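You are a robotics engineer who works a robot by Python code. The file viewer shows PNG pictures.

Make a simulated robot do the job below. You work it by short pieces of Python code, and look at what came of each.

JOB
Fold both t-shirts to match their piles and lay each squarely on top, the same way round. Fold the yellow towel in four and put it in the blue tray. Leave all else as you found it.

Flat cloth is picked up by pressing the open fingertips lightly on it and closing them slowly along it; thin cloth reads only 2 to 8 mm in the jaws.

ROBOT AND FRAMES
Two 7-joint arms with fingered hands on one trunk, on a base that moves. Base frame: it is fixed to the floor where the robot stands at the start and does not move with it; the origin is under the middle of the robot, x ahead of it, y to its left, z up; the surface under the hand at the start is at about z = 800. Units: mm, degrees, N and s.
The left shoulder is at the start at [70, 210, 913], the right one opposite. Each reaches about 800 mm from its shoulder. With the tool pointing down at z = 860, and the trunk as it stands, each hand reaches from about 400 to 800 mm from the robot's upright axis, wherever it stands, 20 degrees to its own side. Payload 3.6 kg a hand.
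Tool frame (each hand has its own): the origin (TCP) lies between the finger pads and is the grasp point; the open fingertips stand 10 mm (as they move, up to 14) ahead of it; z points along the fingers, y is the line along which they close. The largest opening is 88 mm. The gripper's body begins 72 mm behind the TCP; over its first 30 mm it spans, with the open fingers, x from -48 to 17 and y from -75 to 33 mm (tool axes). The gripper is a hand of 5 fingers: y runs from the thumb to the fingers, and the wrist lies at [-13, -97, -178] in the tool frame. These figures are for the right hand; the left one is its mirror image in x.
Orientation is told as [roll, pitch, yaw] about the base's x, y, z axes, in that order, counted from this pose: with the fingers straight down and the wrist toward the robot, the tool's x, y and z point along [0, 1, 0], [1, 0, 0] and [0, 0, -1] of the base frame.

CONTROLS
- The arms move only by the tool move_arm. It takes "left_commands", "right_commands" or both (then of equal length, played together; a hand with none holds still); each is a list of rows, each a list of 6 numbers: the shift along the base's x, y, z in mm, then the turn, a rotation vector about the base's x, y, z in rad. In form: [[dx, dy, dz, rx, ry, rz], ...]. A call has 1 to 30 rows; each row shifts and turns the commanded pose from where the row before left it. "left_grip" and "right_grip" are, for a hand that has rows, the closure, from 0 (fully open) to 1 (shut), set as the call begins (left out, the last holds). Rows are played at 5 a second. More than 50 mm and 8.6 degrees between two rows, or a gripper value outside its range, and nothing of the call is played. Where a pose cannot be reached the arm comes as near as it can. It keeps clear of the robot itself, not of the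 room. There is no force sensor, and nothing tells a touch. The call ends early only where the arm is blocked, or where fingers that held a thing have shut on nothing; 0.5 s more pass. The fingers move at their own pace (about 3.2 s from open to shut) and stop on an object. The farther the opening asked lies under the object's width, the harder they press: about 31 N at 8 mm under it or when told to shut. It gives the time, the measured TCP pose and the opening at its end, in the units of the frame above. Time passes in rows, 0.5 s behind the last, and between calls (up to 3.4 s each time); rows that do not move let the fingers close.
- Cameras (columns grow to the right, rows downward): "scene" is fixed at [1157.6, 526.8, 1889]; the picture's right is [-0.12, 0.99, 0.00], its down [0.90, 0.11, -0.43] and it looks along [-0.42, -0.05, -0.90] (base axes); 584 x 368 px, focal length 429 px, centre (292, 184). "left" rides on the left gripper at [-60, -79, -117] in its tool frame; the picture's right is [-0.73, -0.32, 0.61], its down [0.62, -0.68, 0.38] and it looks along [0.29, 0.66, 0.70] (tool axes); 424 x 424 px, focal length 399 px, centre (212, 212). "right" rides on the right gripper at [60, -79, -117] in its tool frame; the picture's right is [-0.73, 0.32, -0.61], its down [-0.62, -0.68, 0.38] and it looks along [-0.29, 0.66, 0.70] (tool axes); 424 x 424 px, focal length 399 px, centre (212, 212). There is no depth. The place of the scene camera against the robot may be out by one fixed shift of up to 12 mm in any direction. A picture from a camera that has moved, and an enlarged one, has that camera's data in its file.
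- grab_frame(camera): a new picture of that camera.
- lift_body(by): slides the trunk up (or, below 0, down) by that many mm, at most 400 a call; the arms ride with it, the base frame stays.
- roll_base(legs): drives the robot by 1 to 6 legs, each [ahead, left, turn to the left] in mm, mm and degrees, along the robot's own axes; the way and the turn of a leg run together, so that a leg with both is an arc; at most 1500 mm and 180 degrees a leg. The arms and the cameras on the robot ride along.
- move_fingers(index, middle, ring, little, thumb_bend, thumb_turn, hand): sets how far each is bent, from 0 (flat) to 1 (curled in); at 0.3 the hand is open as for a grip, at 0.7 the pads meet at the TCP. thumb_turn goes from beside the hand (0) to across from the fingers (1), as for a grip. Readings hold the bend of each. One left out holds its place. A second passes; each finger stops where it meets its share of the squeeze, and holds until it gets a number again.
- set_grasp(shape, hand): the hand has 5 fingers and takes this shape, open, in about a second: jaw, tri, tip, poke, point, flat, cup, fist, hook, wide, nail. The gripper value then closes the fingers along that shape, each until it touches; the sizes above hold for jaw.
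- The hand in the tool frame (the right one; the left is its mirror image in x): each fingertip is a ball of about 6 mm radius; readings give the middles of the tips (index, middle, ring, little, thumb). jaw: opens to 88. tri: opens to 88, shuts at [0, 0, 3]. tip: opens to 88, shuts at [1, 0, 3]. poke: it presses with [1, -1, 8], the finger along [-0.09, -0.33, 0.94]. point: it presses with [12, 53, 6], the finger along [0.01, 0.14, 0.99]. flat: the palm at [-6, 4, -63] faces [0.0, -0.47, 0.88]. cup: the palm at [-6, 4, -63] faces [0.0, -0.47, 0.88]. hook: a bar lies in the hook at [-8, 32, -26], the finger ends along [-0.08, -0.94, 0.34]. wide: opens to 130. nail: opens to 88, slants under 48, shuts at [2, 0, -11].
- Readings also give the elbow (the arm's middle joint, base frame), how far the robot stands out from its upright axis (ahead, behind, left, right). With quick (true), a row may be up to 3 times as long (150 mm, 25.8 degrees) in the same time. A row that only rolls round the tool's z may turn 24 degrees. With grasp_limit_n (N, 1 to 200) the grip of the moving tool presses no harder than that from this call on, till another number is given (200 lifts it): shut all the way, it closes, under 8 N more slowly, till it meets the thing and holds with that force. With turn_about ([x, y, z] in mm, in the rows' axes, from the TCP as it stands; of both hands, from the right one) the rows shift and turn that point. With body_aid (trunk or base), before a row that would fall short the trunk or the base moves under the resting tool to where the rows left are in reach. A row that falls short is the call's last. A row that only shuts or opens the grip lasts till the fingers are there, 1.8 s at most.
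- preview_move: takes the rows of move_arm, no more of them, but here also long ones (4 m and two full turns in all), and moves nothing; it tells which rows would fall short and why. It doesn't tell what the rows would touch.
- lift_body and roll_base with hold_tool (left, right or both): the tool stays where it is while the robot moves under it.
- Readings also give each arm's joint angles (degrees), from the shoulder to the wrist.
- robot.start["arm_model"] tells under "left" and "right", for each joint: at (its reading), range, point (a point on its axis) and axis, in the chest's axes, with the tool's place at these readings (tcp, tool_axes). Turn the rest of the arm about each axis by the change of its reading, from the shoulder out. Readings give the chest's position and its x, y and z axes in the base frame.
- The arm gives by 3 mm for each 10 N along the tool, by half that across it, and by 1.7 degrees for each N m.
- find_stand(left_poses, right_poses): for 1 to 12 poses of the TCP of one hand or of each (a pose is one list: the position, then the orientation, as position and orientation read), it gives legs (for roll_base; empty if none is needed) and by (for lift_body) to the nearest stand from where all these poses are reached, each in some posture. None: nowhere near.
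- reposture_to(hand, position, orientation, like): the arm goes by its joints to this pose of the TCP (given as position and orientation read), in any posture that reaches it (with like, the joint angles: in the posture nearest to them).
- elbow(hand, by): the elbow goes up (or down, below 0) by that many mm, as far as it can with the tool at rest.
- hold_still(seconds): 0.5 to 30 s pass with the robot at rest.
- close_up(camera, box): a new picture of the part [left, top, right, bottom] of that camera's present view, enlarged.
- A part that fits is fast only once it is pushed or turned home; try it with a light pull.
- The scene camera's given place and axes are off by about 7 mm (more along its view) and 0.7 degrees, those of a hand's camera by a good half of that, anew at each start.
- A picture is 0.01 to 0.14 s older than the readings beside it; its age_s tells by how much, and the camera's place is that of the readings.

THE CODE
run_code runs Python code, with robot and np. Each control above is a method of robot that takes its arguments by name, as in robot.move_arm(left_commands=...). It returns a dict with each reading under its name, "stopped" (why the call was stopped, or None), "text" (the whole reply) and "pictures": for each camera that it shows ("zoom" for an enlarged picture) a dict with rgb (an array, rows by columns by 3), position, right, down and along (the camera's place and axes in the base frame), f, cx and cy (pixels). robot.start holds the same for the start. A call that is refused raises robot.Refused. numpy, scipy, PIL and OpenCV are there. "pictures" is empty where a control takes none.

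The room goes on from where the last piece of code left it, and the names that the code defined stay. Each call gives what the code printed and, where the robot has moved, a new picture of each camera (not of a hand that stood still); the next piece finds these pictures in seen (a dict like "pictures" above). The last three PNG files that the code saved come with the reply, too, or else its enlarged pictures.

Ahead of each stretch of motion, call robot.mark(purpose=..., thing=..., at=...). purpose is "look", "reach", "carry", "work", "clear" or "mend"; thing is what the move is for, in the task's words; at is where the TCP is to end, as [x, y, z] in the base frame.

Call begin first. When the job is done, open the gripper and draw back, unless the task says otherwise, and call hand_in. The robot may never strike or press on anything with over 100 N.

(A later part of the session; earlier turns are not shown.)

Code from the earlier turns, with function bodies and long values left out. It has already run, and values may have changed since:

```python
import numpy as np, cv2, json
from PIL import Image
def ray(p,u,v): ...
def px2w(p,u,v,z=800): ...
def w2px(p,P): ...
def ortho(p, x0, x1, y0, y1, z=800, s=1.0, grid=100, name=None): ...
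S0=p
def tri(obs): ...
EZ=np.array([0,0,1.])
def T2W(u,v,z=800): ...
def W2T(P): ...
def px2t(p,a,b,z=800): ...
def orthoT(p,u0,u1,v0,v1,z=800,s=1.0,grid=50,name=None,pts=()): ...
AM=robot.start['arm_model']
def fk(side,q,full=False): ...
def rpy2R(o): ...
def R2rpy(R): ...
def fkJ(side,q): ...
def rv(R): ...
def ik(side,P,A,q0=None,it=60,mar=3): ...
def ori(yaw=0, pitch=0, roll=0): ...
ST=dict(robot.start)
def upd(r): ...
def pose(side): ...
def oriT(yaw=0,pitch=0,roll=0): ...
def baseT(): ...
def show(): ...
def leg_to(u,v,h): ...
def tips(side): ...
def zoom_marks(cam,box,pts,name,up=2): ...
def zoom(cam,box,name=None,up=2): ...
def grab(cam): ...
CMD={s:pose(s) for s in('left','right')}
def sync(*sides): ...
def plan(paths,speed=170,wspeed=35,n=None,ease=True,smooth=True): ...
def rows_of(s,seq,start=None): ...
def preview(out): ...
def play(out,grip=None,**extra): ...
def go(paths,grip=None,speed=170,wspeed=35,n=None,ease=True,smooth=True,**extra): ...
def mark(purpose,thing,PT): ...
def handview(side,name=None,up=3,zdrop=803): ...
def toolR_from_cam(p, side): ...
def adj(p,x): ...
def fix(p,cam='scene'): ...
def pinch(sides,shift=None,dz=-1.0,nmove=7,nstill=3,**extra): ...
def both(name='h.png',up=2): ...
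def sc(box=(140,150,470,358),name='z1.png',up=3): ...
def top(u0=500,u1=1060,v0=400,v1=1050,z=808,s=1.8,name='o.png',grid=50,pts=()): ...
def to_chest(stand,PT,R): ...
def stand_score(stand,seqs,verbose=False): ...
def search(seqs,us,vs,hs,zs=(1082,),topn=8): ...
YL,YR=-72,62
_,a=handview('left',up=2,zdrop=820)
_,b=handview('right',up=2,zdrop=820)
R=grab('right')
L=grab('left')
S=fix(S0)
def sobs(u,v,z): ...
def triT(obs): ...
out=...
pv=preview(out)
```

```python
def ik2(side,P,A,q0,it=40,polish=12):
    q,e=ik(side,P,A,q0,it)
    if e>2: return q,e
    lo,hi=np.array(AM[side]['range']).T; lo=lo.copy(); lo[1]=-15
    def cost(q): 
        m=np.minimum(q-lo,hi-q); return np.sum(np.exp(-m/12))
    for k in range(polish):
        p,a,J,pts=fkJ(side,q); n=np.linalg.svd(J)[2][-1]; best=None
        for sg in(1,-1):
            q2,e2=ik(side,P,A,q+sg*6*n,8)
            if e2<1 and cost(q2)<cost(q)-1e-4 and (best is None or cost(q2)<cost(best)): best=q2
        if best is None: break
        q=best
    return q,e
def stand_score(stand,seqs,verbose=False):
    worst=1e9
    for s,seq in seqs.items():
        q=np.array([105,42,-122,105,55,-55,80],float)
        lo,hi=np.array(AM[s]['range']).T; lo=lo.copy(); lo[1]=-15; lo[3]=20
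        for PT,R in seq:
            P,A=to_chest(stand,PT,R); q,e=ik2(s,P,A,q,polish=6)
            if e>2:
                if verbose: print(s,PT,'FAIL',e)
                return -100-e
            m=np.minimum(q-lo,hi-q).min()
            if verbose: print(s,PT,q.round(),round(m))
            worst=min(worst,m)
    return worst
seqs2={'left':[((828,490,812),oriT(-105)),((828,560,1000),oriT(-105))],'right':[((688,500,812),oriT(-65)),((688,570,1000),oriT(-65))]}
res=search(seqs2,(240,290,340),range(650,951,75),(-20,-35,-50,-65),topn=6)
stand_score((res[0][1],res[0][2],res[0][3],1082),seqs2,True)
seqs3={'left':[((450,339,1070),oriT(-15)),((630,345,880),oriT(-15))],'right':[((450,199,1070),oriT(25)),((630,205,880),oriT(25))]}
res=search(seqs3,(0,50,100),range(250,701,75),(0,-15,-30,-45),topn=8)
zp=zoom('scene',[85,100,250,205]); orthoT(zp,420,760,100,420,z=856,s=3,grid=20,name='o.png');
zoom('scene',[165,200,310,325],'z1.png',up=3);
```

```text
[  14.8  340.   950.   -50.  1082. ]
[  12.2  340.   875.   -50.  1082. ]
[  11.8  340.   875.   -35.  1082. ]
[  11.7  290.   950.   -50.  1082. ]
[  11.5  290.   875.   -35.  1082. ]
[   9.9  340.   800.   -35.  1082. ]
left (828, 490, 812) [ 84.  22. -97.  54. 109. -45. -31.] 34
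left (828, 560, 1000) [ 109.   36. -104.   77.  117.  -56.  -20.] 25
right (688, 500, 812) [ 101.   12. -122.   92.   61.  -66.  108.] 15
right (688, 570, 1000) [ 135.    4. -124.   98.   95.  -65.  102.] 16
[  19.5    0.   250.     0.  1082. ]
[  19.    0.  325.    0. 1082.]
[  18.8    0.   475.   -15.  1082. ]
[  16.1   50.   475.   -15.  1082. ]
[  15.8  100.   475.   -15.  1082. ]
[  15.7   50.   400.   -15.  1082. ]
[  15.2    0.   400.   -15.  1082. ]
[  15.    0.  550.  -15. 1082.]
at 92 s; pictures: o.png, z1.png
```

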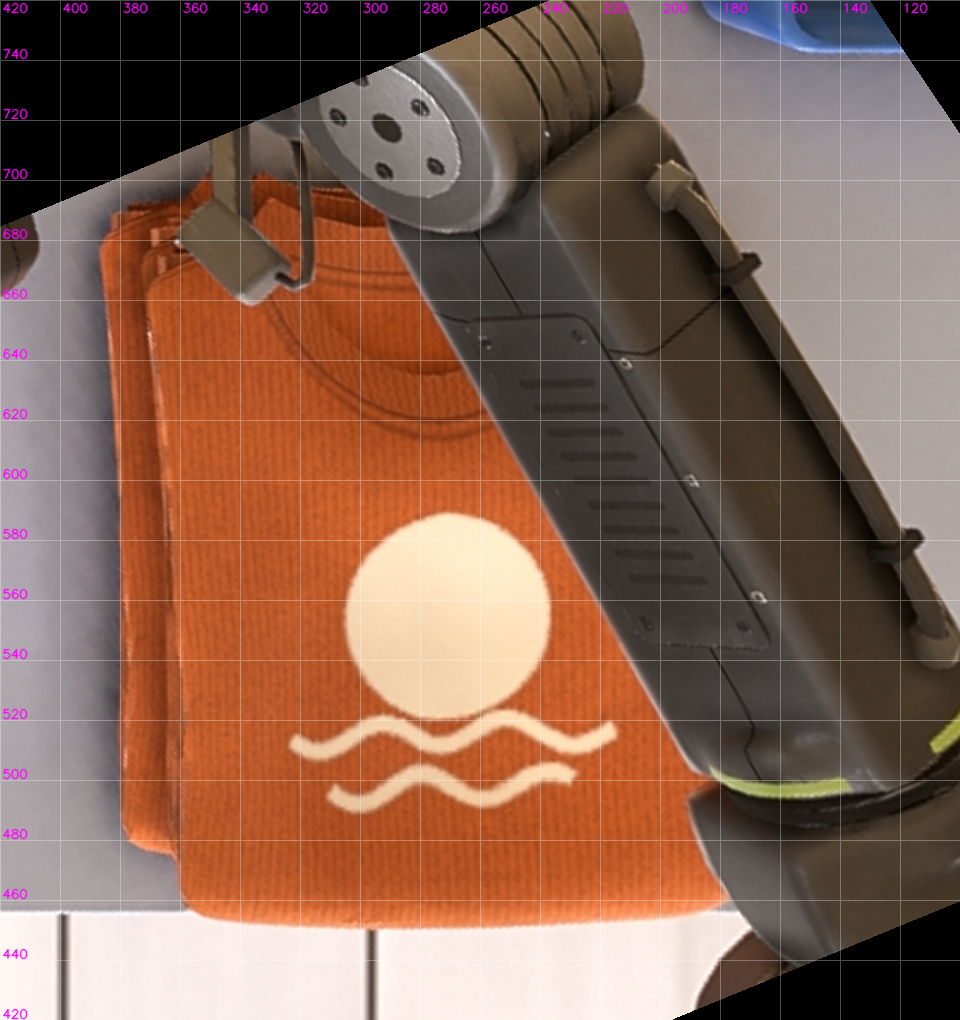

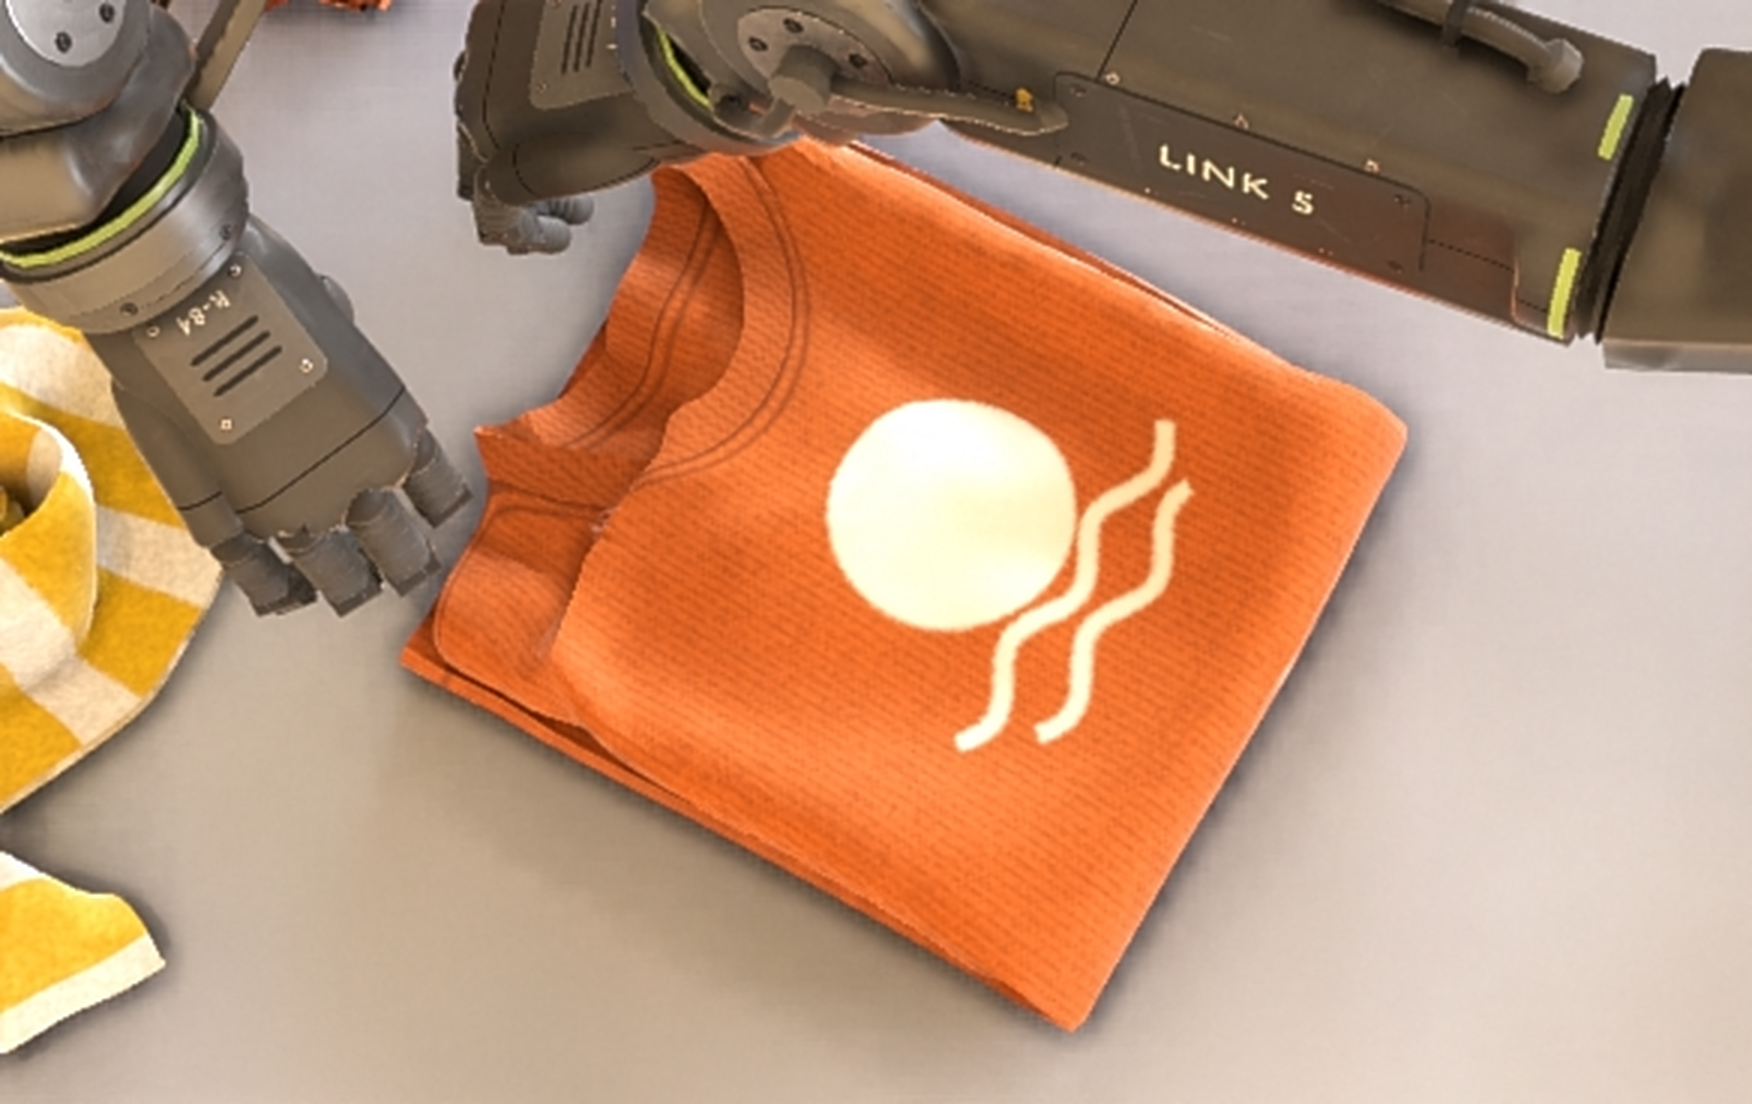

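```python
def rel_target(stand,PT,yaw):
    # where the hand must be now so that after rolling to stand it is at PT with this yaw
    b=baseT(); a=np.radians(b[2]-stand[2]); Rm=np.array([[np.cos(a),-np.sin(a)],[np.sin(a),np.cos(a)]])
    p=b[:2]+Rm@(np.array(PT[:2])-np.array(stand[:2]))
    return (p[0],p[1],PT[2]),yaw+b[2]-stand[2]
stand=(320,880,-42)
pl,yl=rel_target(stand,(828,510,910),-108); pr,yr=rel_target(stand,(680,515,910),-78); print(pl,yl,pr,yr)
out=plan({'left':[((740,700,905),oriT(-68)),(pl,oriT(yl))],'right':[((770,470,905),oriT(20)),(pr,oriT(yr))]},speed=220,wspeed=40)
pv=preview(out)
if 'every row is in reach' in pv['text']:
    mark('reach','orange t-shirt',(828,499,845))
    r=play(out,grip={'left':0.45,'right':0.45}); show()
    lg=leg_to(*stand); print(lg)
    r=upd(robot.roll_base(legs=[lg])); sync(); show()
```

```text
(np.float64(908.4798439176775), np.float64(841.7348478102865), 910) -63.2 (np.float64(799.9402038604545), np.float64(740.9968384183571), 910) -33.2
every row is in reach
left fingertips at the last pose, as now bent (base frame): [[1097.0, 557.0, 907.0], [1111.0, 560.0, 906.0], [1125.0, 562.0, 910.0], [1138.0, 563.0, 920.0], [1098.0, 581.0, 908.0]]
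right fingertips at the last pose, as now bent (base frame): [[979.0, 496.0, 907.0], [969.0, 486.0, 907.0], [958.0, 477.0, 910.0], [950.0, 467.0, 920.0], [960.0, 510.0, 908.0]]
err {'left': array([0.3, 0.8, 1. ]), 'right': array([-0.4, -0.3,  0.3])} open [47.6, 46.4]
left T [908.8 842.5 911. ] rpyT [  0.   -0.1 -63.4] open 47.6 q [84, 27, -78, 69, 99, -63, -29]
right T [799.5 740.7 910.3] rpyT [ -0.   -0.1 -33. ] open 46.4 q [122, 7, -125, 103, 85, -77, 127]
base [287.3 746.3   2.8] chest z 1083.5 t 96.8
[-14.40448065984056, 140.4513133890569, -44.8]
left T [820.4 494.7 910.3] rpyT [   0.     0.  -110.1] open 47.6 q [84, 28, -79, 69, 99, -63, -29]
right T [672.2 504.2 909.8] rpyT [  0.   -0.1 -79.7] open 46.4 q [122, 7, -125, 103, 85, -77, 127]
base [323.7 880.8 -43.9] chest z 1083.5 t 99.3
at 99 s; pictures: scene, right, left
```

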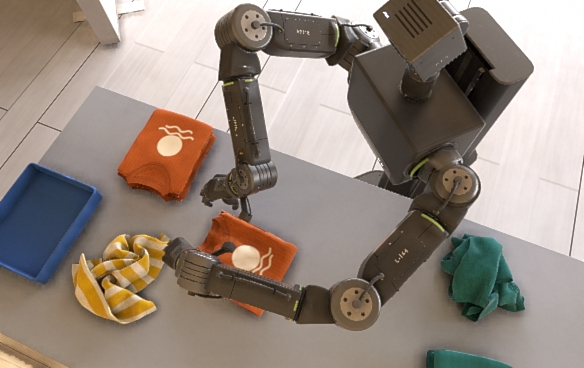

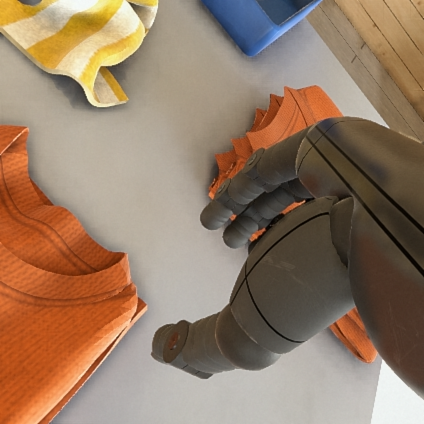

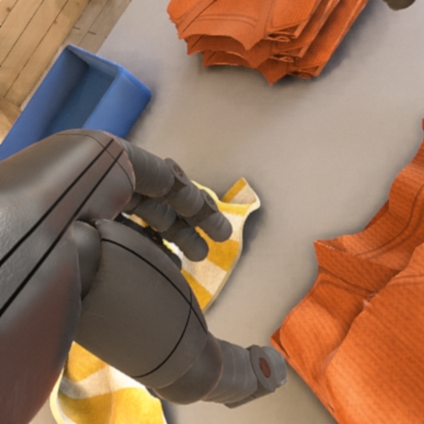

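```python
YL,YR=-108,-80
out=plan({'left':[((828,498,852),oriT(YL,-4))],'right':[((690,508,852),oriT(YR,-4))]},speed=100)
pv=preview(out)
if 'every row is in reach' in pv['text']:
    r=play(out); show()
    Lp,a=handview('left',up=2,zdrop=810); Rp,b=handview('right',up=2,zdrop=810); Image.fromarray(np.hstack([a,b])).save('h.png')
```

```text
every row is in reach
left fingertips at the last pose, as now bent (base frame): [[911.0, 237.0, 847.0], [922.0, 229.0, 847.0], [934.0, 221.0, 850.0], [943.0, 212.0, 860.0], [948.0, 285.0, 852.0]]
right fingertips at the last pose, as now bent (base frame): [[803.0, 275.0, 847.0], [789.0, 277.0, 847.0], [775.0, 278.0, 850.0], [762.0, 276.0, 860.0], [804.0, 336.0, 852.0]]
err {'left': array([0.6, 0.6, 0.2]), 'right': array([-0.1, -0.1, -0.2])} open [47.6, 46.4]
left T [828.6 498.6 852.2] rpyT [  -0.2    4.  -107.8] open 47.6 q [80, 26, -81, 66, 95, -61, -29]
right T [689.9 507.9 851.8] rpyT [ -0.1   3.8 -79.7] open 46.4 q [114, 4, -126, 96, 82, -73, 127]
base [323.6 880.8 -43.9] chest z 1083.5 t 100.6
at 101 s; pictures: scene, right, left, h.png
```

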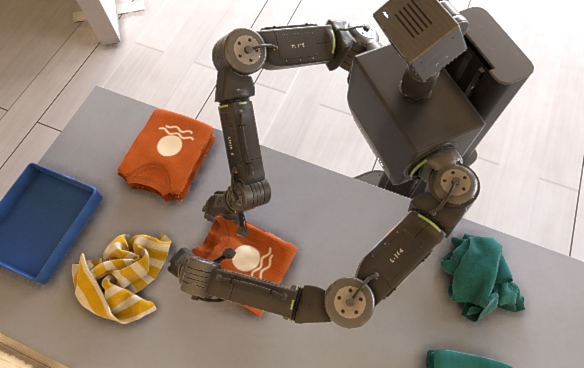

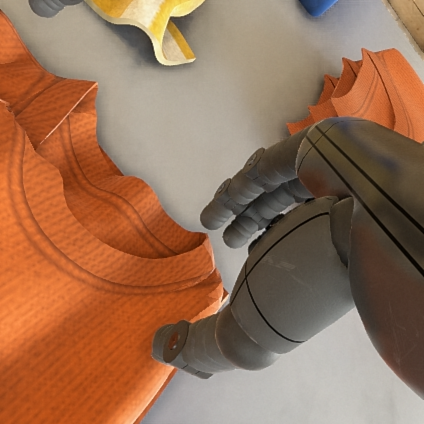

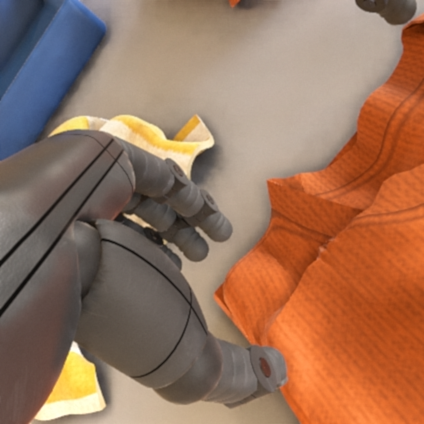

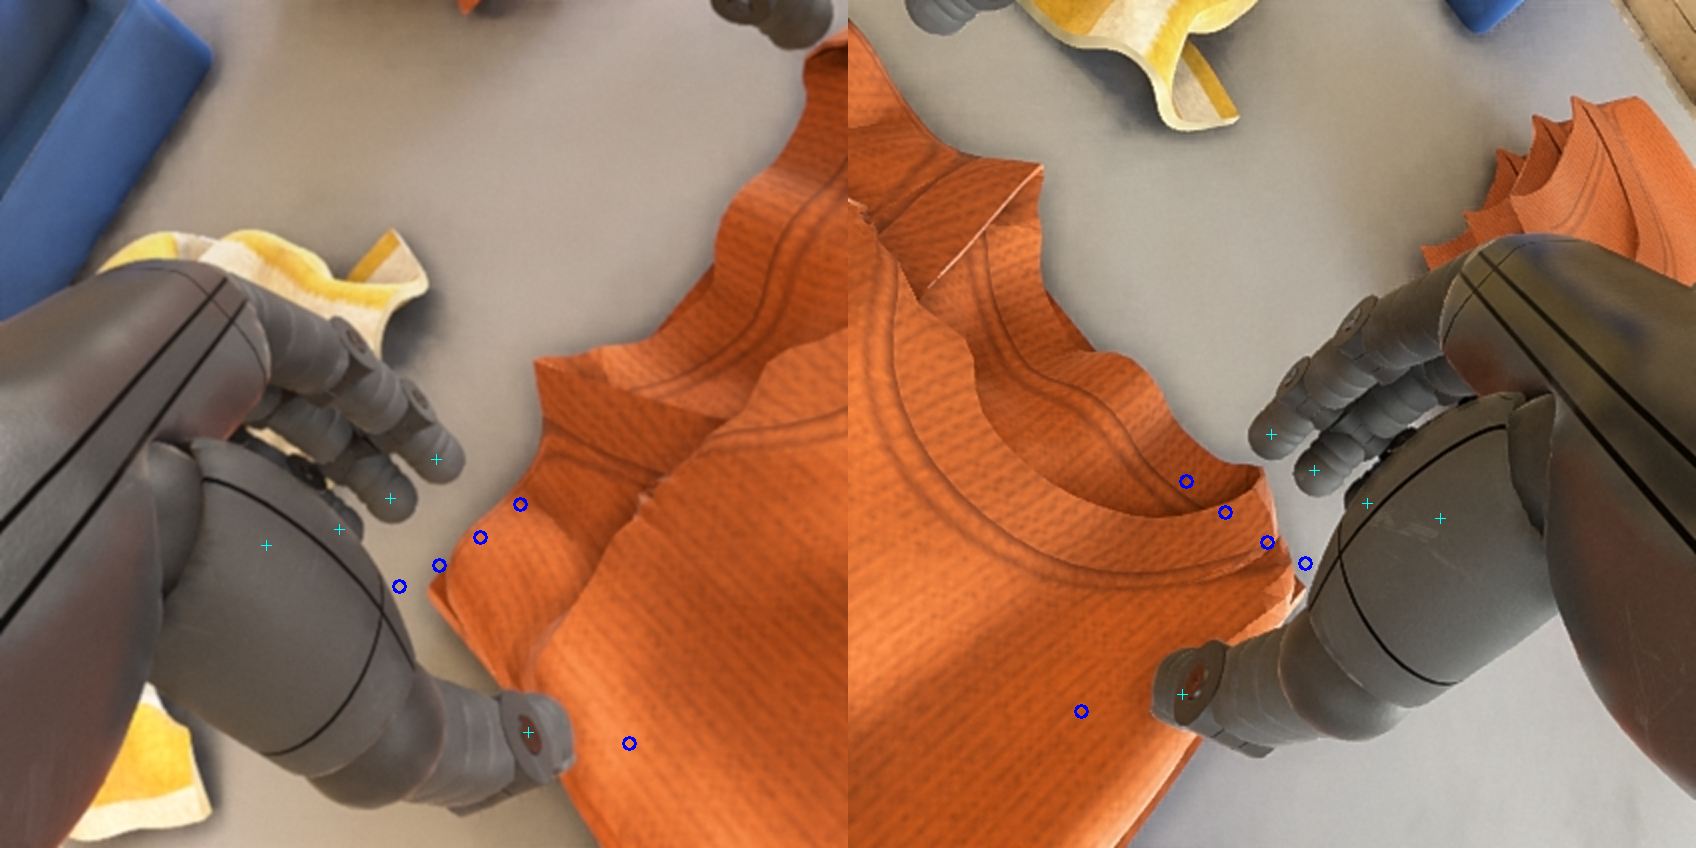

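```python
r=go({'left':[((828,502,825),oriT(YL,-4)),((828,502,810),oriT(YL,-4))],'right':[((690,511,825),oriT(YR,-4)),((690,511,810),oriT(YR,-4))]},speed=45)
print(W2T(tips('left')).round(1),W2T(tips('right')).round(1))
both('h0.png')
```

```text
err {'left': array([0.2, 0.6, 5.4]), 'right': array([-0.1,  0.2,  5.8])} open [47.6, 47.0]
[[814.7 475.8 810.4]
 [827.9 472.  810.8]
 [840.9 467.1 813.4]
 [852.9 460.7 823.1]
 [838.3 532.3 816. ]] [[699.9 482.9 811. ]
 [686.7 480.1 812.1]
 [672.8 477.3 813.5]
 [660.2 472.9 823.8]
 [684.5 541.6 815.7]]
at 102 s; pictures: scene, right, left, h0.png
```

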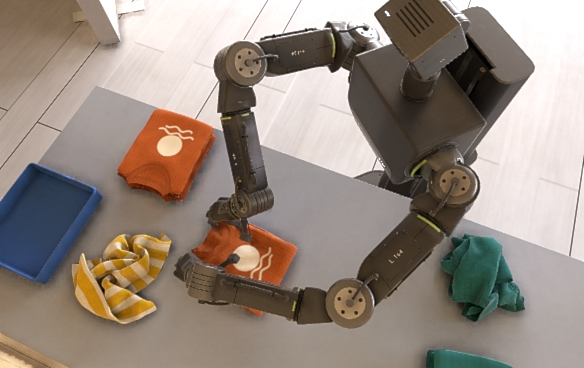

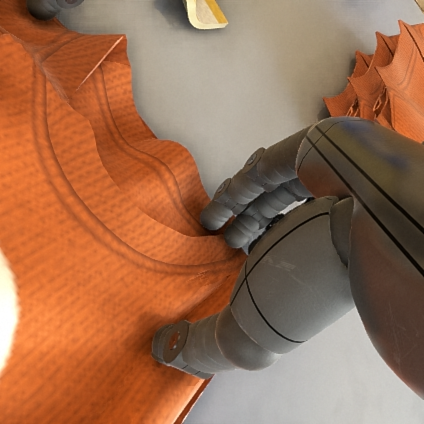

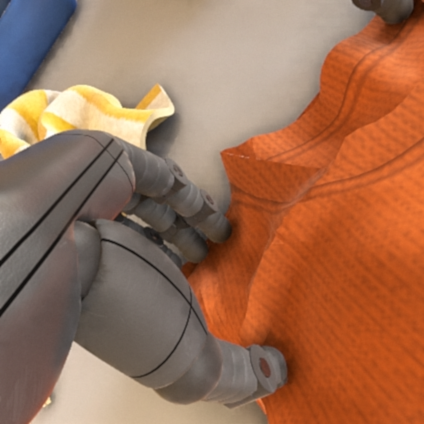

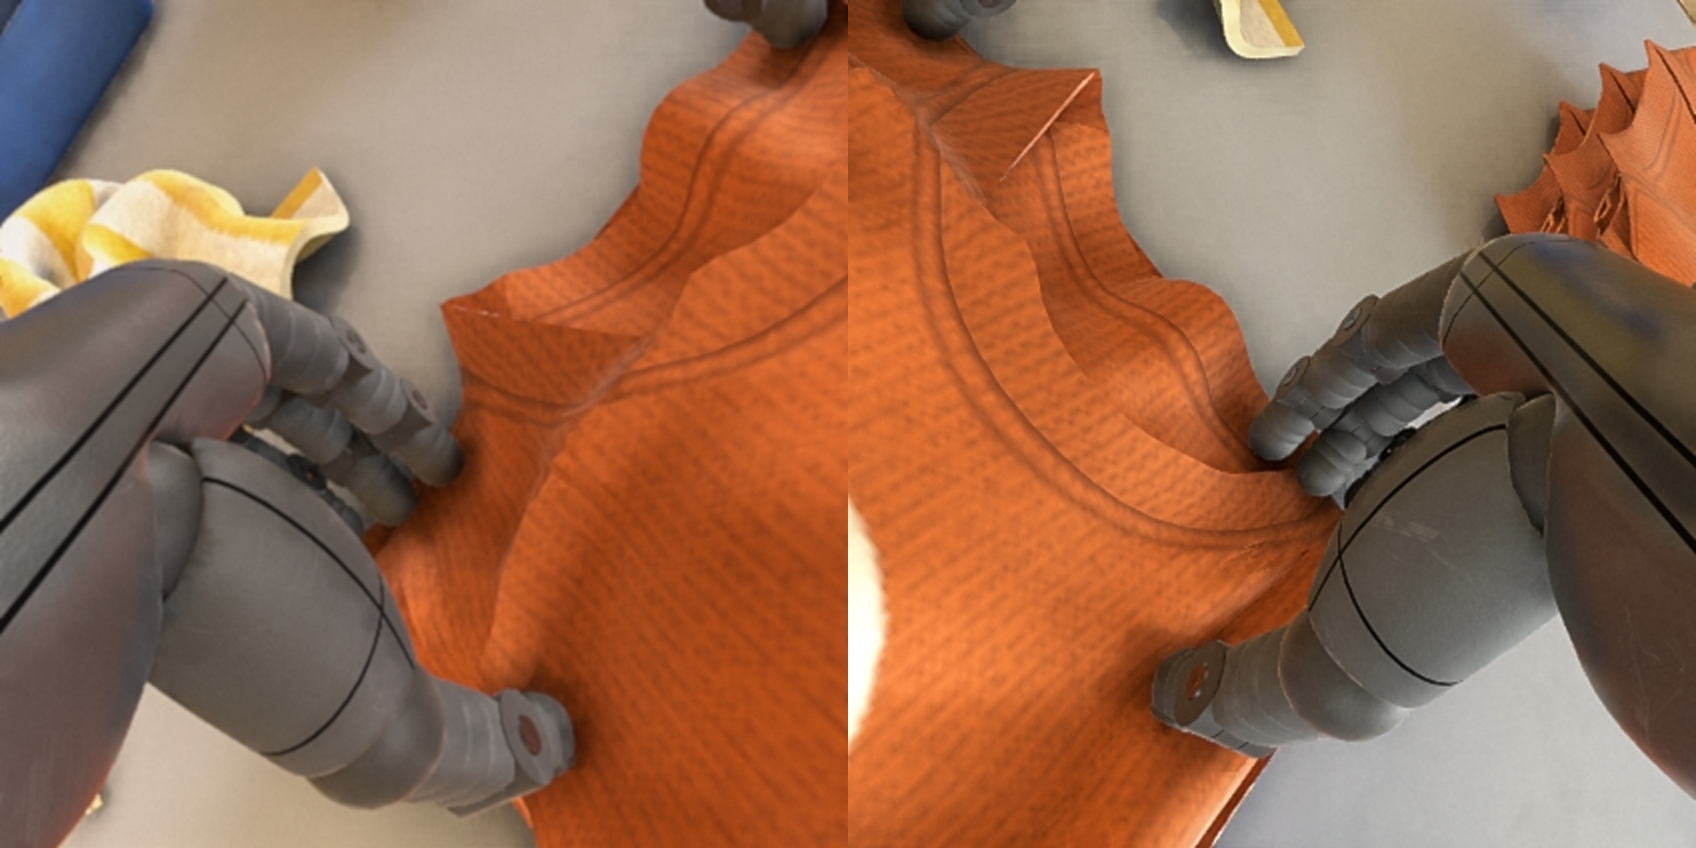

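```python
def pinch(sides,shift=None,dz=-1.0,nmove=7,nstill=3,newR=None,**extra):
    out={}
    for s in sides:
        P,R=CMD[s]
        if newR and s in newR: R=newR[s]
        yv=R[:,1].copy(); yv[2]=0; yv/=np.linalg.norm(yv)
        sh=(shift or {}).get(s,0)*yv
        d=dz[s] if isinstance(dz,dict) else dz
        out[s]=[(P+sh*min(1,(i+1)/nmove)+EZ*d,R) for i in range(nmove+nstill)]
    return play(out,grip={s:1.0 for s in sides},**extra)
mark('carry','orange t-shirt',(828,530,870))
r=pinch(['left','right'],{'left':-12,'right':-12},dz=0,nmove=9,nstill=3,newR={'left':oriT(YL,-1),'right':oriT(YR,-1)},grasp_limit_n=28)
print(ST['left_fingertips'],ST['right_fingertips']); both('h0.png')
r=go({'left':[((833,525,875),oriT(YL,0))],'right':[((689,534,875),oriT(YR,0))]},speed=70); show()
both(); zoom('scene',[165,200,310,325],'z1.png',up=2);
```

```text
err {'left': array([-1.5,  0.1,  5.6]), 'right': array([ 0.2, -0.6,  5.8])} open [4.0, 2.8]
[[-5.2, 5.8, 3.6], [8.8, 6.8, 4.0], [22.4, 0.7, 1.7], [36.4, 0.7, -9.7], [-1.4, -11.6, 1.3]] [[4.4, 2.4, 4.4], [-6.9, 5.0, 1.4], [-23.1, 0.9, 1.0], [-34.9, -0.7, -9.6], [1.5, -15.3, 1.2]]
err {'left': array([ 0. ,  0.3, -0.2]), 'right': array([ 1. ,  0.4, -0.2])} open [0.0, 0.0]
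left T [833.  525.3 874.8] rpyT [  -0.2    0.1 -107.9] open 0.0 q [80, 34, -79, 75, 97, -60, -28]
right T [690.  534.4 874.8] rpyT [ -0.    0.3 -79.9] open 0.0 q [119, 0, -126, 99, 85, -75, 132]
base [323.6 880.8 -43.9] chest z 1083.5 t 107.4
at 107 s; pictures: scene, right, left, h0.png, h.png, z1.png
```

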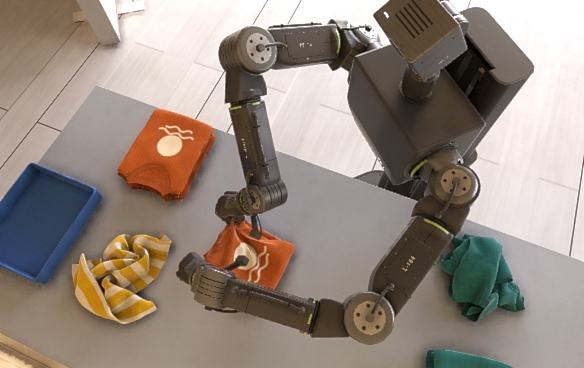

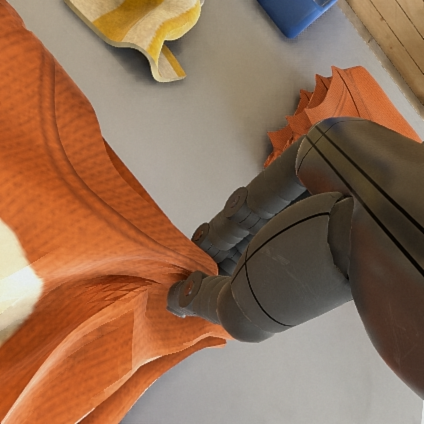

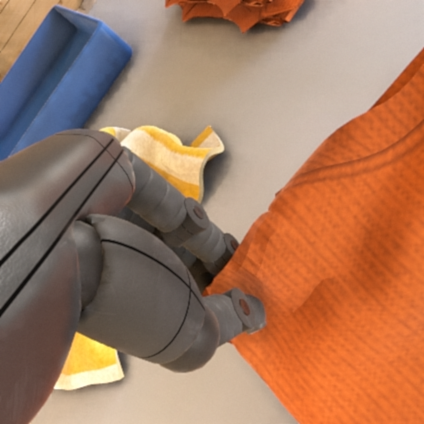

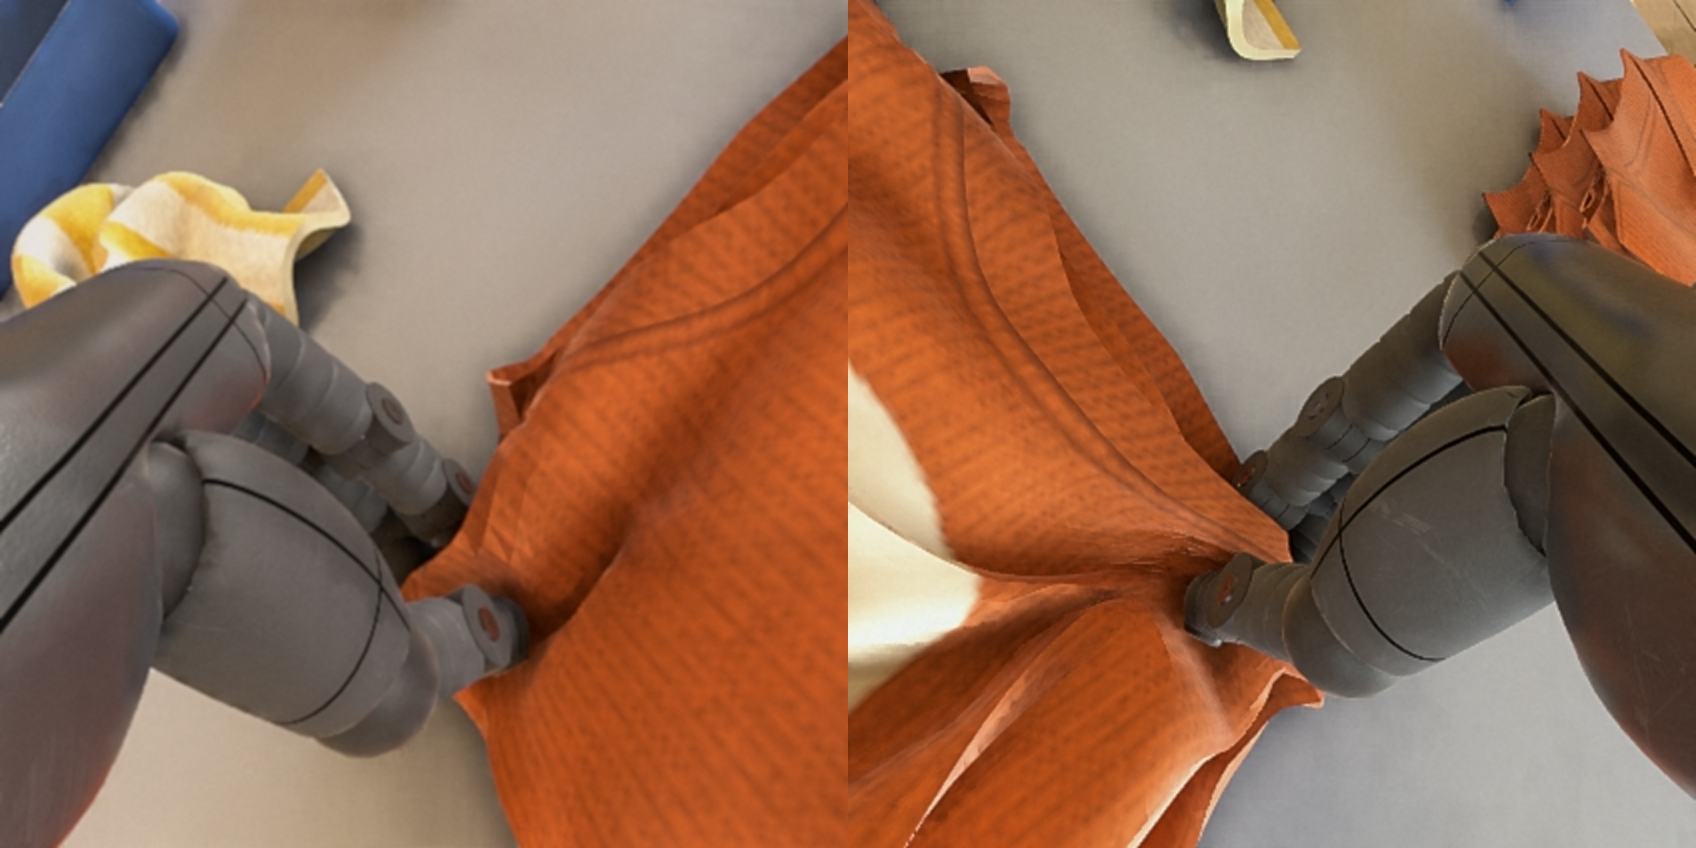

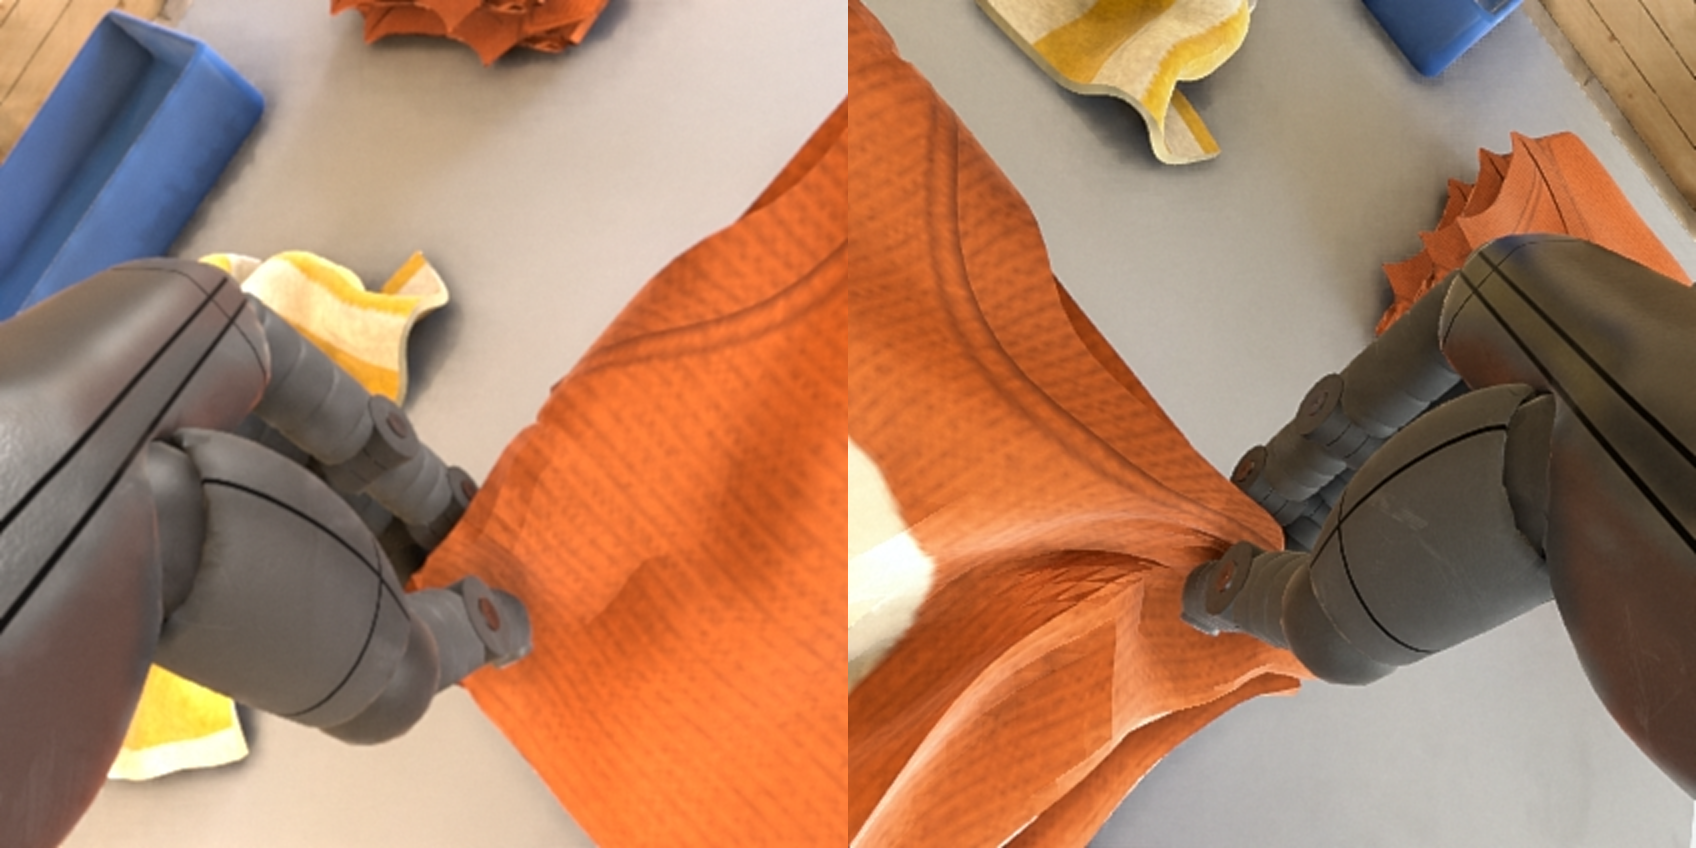

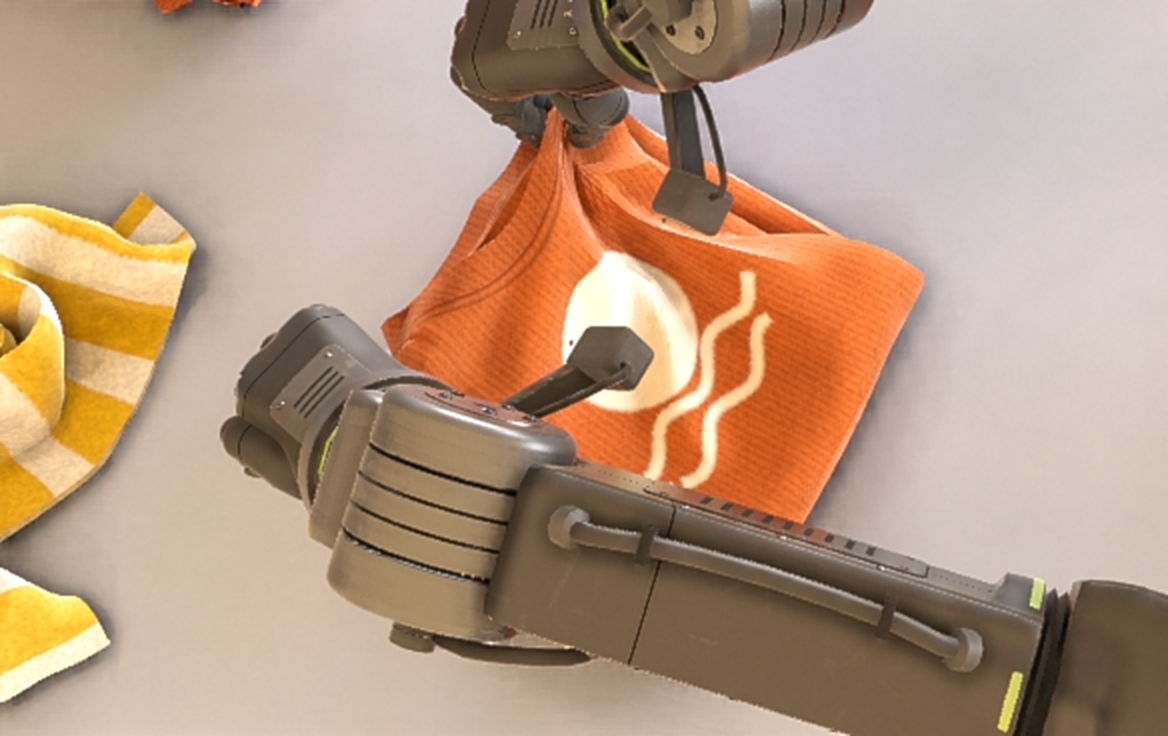

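```python
stand=(20,300,0)
pl,yl=rel_target(stand,(448,340,1080),-10); pr,yr=rel_target(stand,(461,196,1080),18); print(np.round(pl),yl,np.round(pr),yr)
def pair_path(way):
    # way: list of (mid u, mid v, z, line angle, half spacing, yaw l, yaw r, pitch)
    L=[];Rr=[]
    for u,v,z,a,h,y1,y2,pt in way:
        d=np.array([np.cos(np.radians(a)),np.sin(np.radians(a))])*h
        L.append(((u+d[0],v+d[1],z),oriT(y1,pt))); Rr.append(((u-d[0],v-d[1],z),oriT(y2,pt)))
    return {'left':L,'right':Rr}
mid=(np.array(pl)+np.array(pr))/2; ang=np.degrees(np.arctan2(pl[1]-pr[1],pl[0]-pr[0])); print(mid,ang)
out=plan(pair_path([(764,590,965,-3.6,72,-108,-80,0),(745,620,1030,2,72,-102,-74,0)]),speed=120)
pv=preview(out)
if 'every row is in reach' in pv['text']:
    mark('carry','orange t-shirt',(745,620,1030))
    r=play(out); show(); both(); zoom('scene',[130,150,340,330],'z1.png',up=2);
```

```text
[ 660.  613. 1080.] -53.9 [ 569.  500. 1080.] -25.9
[ 614.47336943  556.46760391 1080.        ] 51.258551780606
every row is in reach
left fingertips at the last pose, as now bent (base frame): [[945.0, 379.0, 1026.0], [959.0, 373.0, 1025.0], [974.0, 372.0, 1030.0], [985.0, 365.0, 1040.0], [958.0, 392.0, 1028.0]]
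right fingertips at the last pose, as now bent (base frame): [[820.0, 411.0, 1026.0], [806.0, 412.0, 1026.0], [791.0, 416.0, 1029.0], [779.0, 415.0, 1040.0], [816.0, 428.0, 1028.0]]
err {'left': array([-0. ,  0.8, -0.7]), 'right': array([ 0.5, -0. , -0.6])} open [0.0, 0.0]
left T [ 816.9  623.3 1029.3] rpyT [  -0.1   -0.1 -102. ] open 0.0 q [98, 51, -78, 97, 104, -70, -11]
right T [ 673.6  617.5 1029.4] rpyT [ -0.1  -0.2 -74.1] open 0.0 q [141, -2, -114, 102, 106, -81, 121]
base [323.6 880.8 -43.9] chest z 1083.7 t 109.8
at 111 s; pictures: scene, right, left, h.png, z1.png
```

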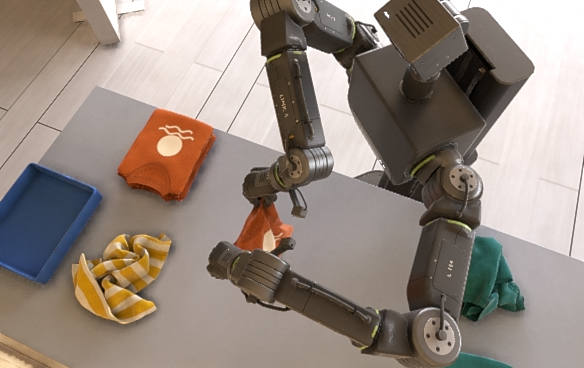

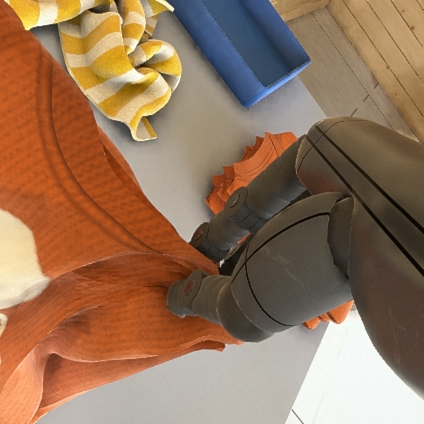

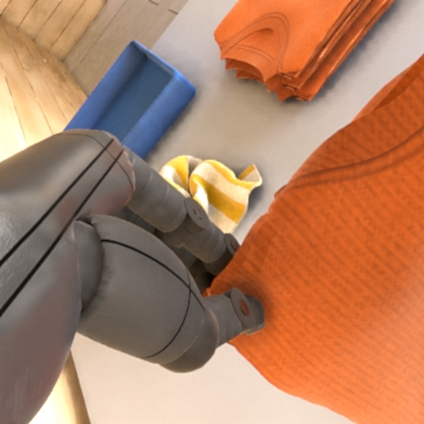

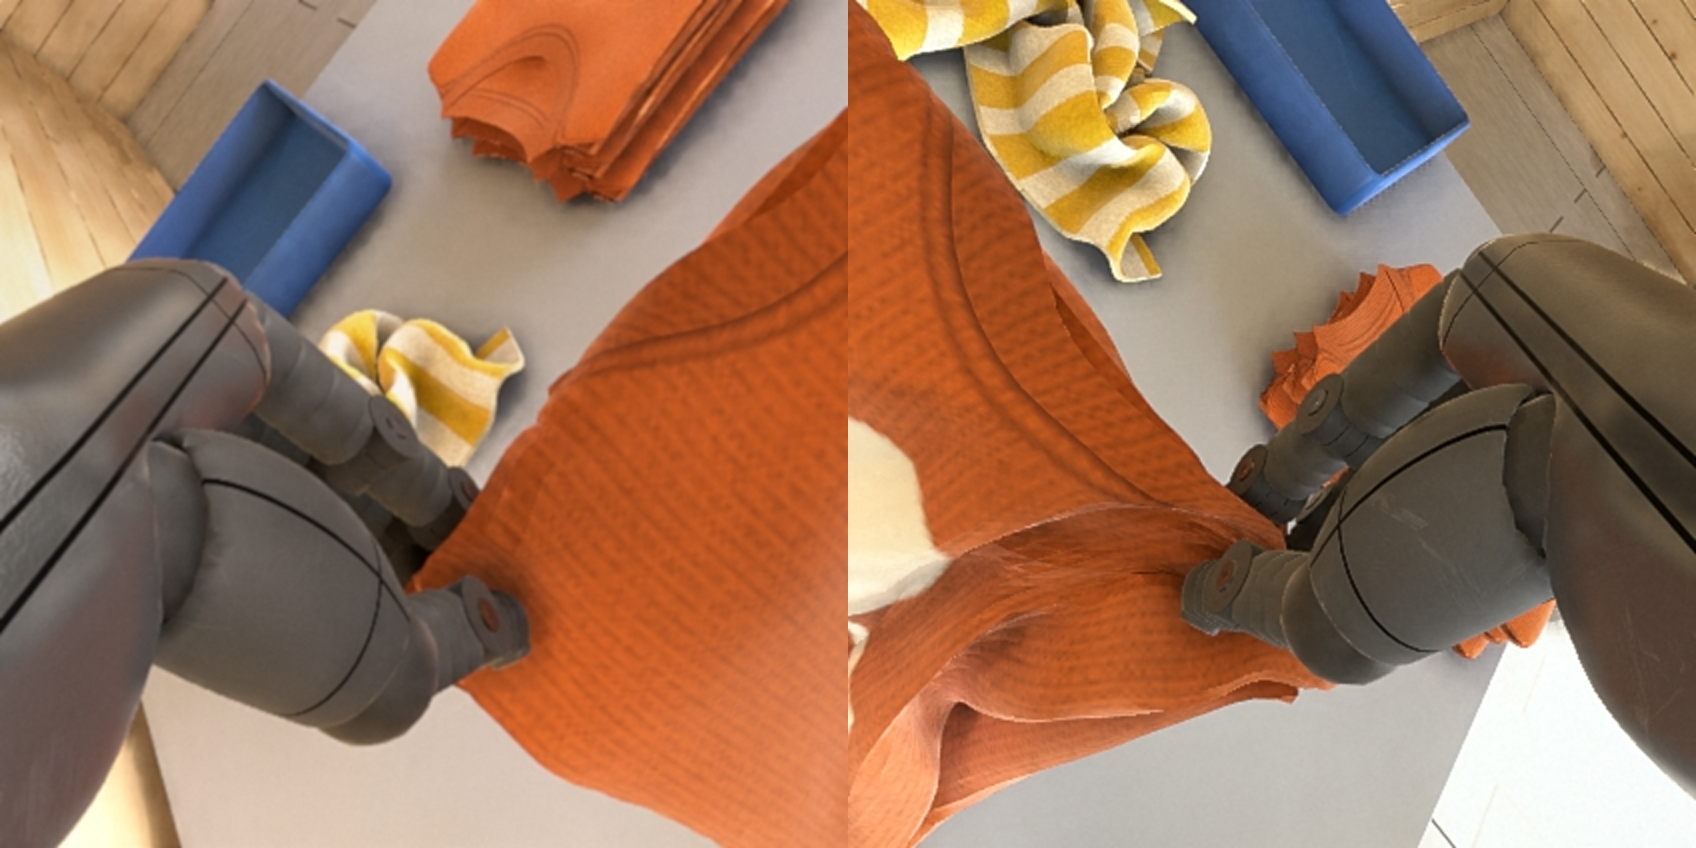

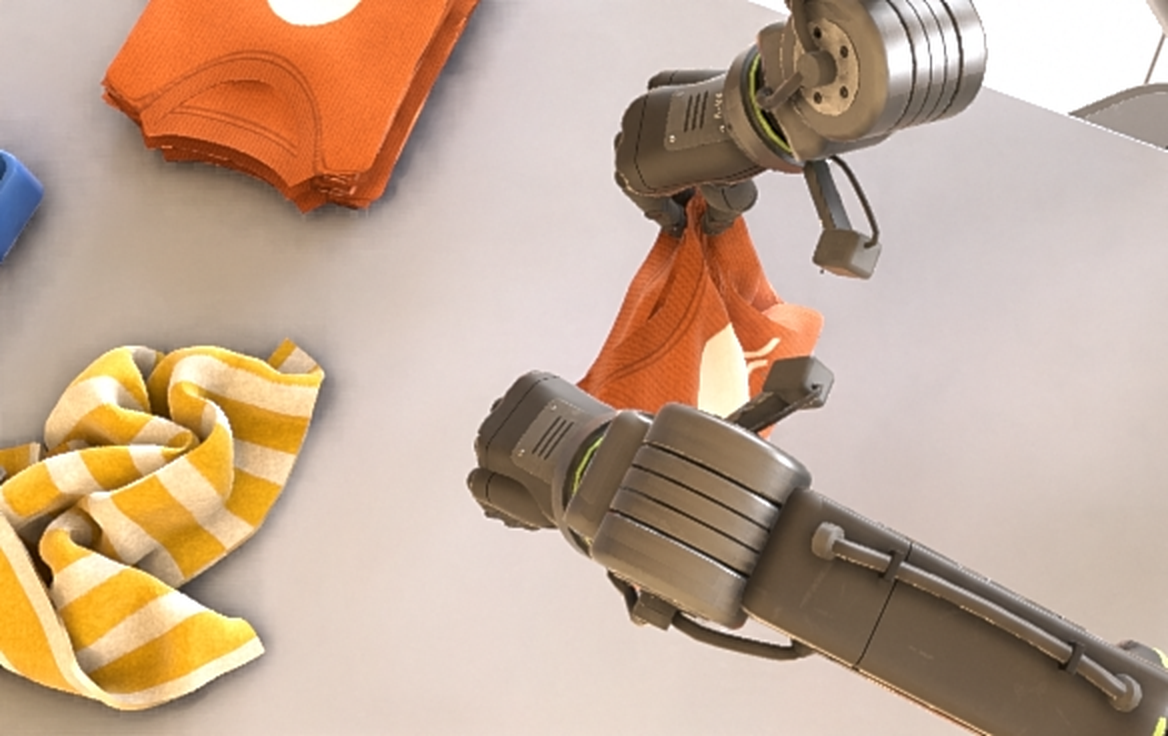

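```python
out=plan(pair_path([(690,585,1060,25,72,-80,-52,0),(mid[0],mid[1],1070,ang,72,yl,yr,0)]),speed=150,wspeed=30)
pv=preview(out)
if 'every row is in reach' in pv['text']:
    mark('carry','orange t-shirt',(455,268,1070))
    r=play(out); show()
    lg=leg_to(*stand); print(lg)
    r=upd(robot.roll_base(legs=[lg])); sync(); show(); both(); zoom('scene',[80,40,290,215],'z1.png',up=3);
```

```text
every row is in reach
left fingertips at the last pose, as now bent (base frame): [[795.0, 407.0, 1066.0], [809.0, 413.0, 1065.0], [820.0, 423.0, 1070.0], [833.0, 427.0, 1080.0], [794.0, 424.0, 1068.0]]
right fingertips at the last pose, as now bent (base frame): [[690.0, 332.0, 1066.0], [678.0, 320.0, 1067.0], [667.0, 313.0, 1070.0], [659.0, 304.0, 1080.0], [675.0, 339.0, 1068.0]]
err {'left': array([-0.7, -0.7, -0.2]), 'right': array([-0.2, -0.7, -0.3])} open [0.0, 0.0]
left T [ 658.8  611.9 1069.8] rpyT [ -0.1   0.  -54. ] open 0.0 q [137, 33, -105, 122, 92, -71, 80]
right T [ 569.2  499.6 1069.7] rpyT [ -0.2   0.1 -26. ] open 0.0 q [144, 45, -116, 124, 96, -62, 61]
base [323.6 880.8 -43.9] chest z 1083.9 t 114.0
[-66.0760342762719, -668.4146689658305, 43.9]
left T [ 451.7  351.8 1069.8] rpyT [ -0.2   0.  -11.1] open 0.0 q [137, 33, -105, 122, 92, -71, 80]
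right T [ 461.8  209.  1070.1] rpyT [-0.2  0.1 16.9] open 0.0 q [144, 44, -116, 125, 96, -62, 61]
base [ 21.9 317.5  -0.6] chest z 1083.9 t 118.2
at 121 s; pictures: scene, right, left, h.png, z1.png
```

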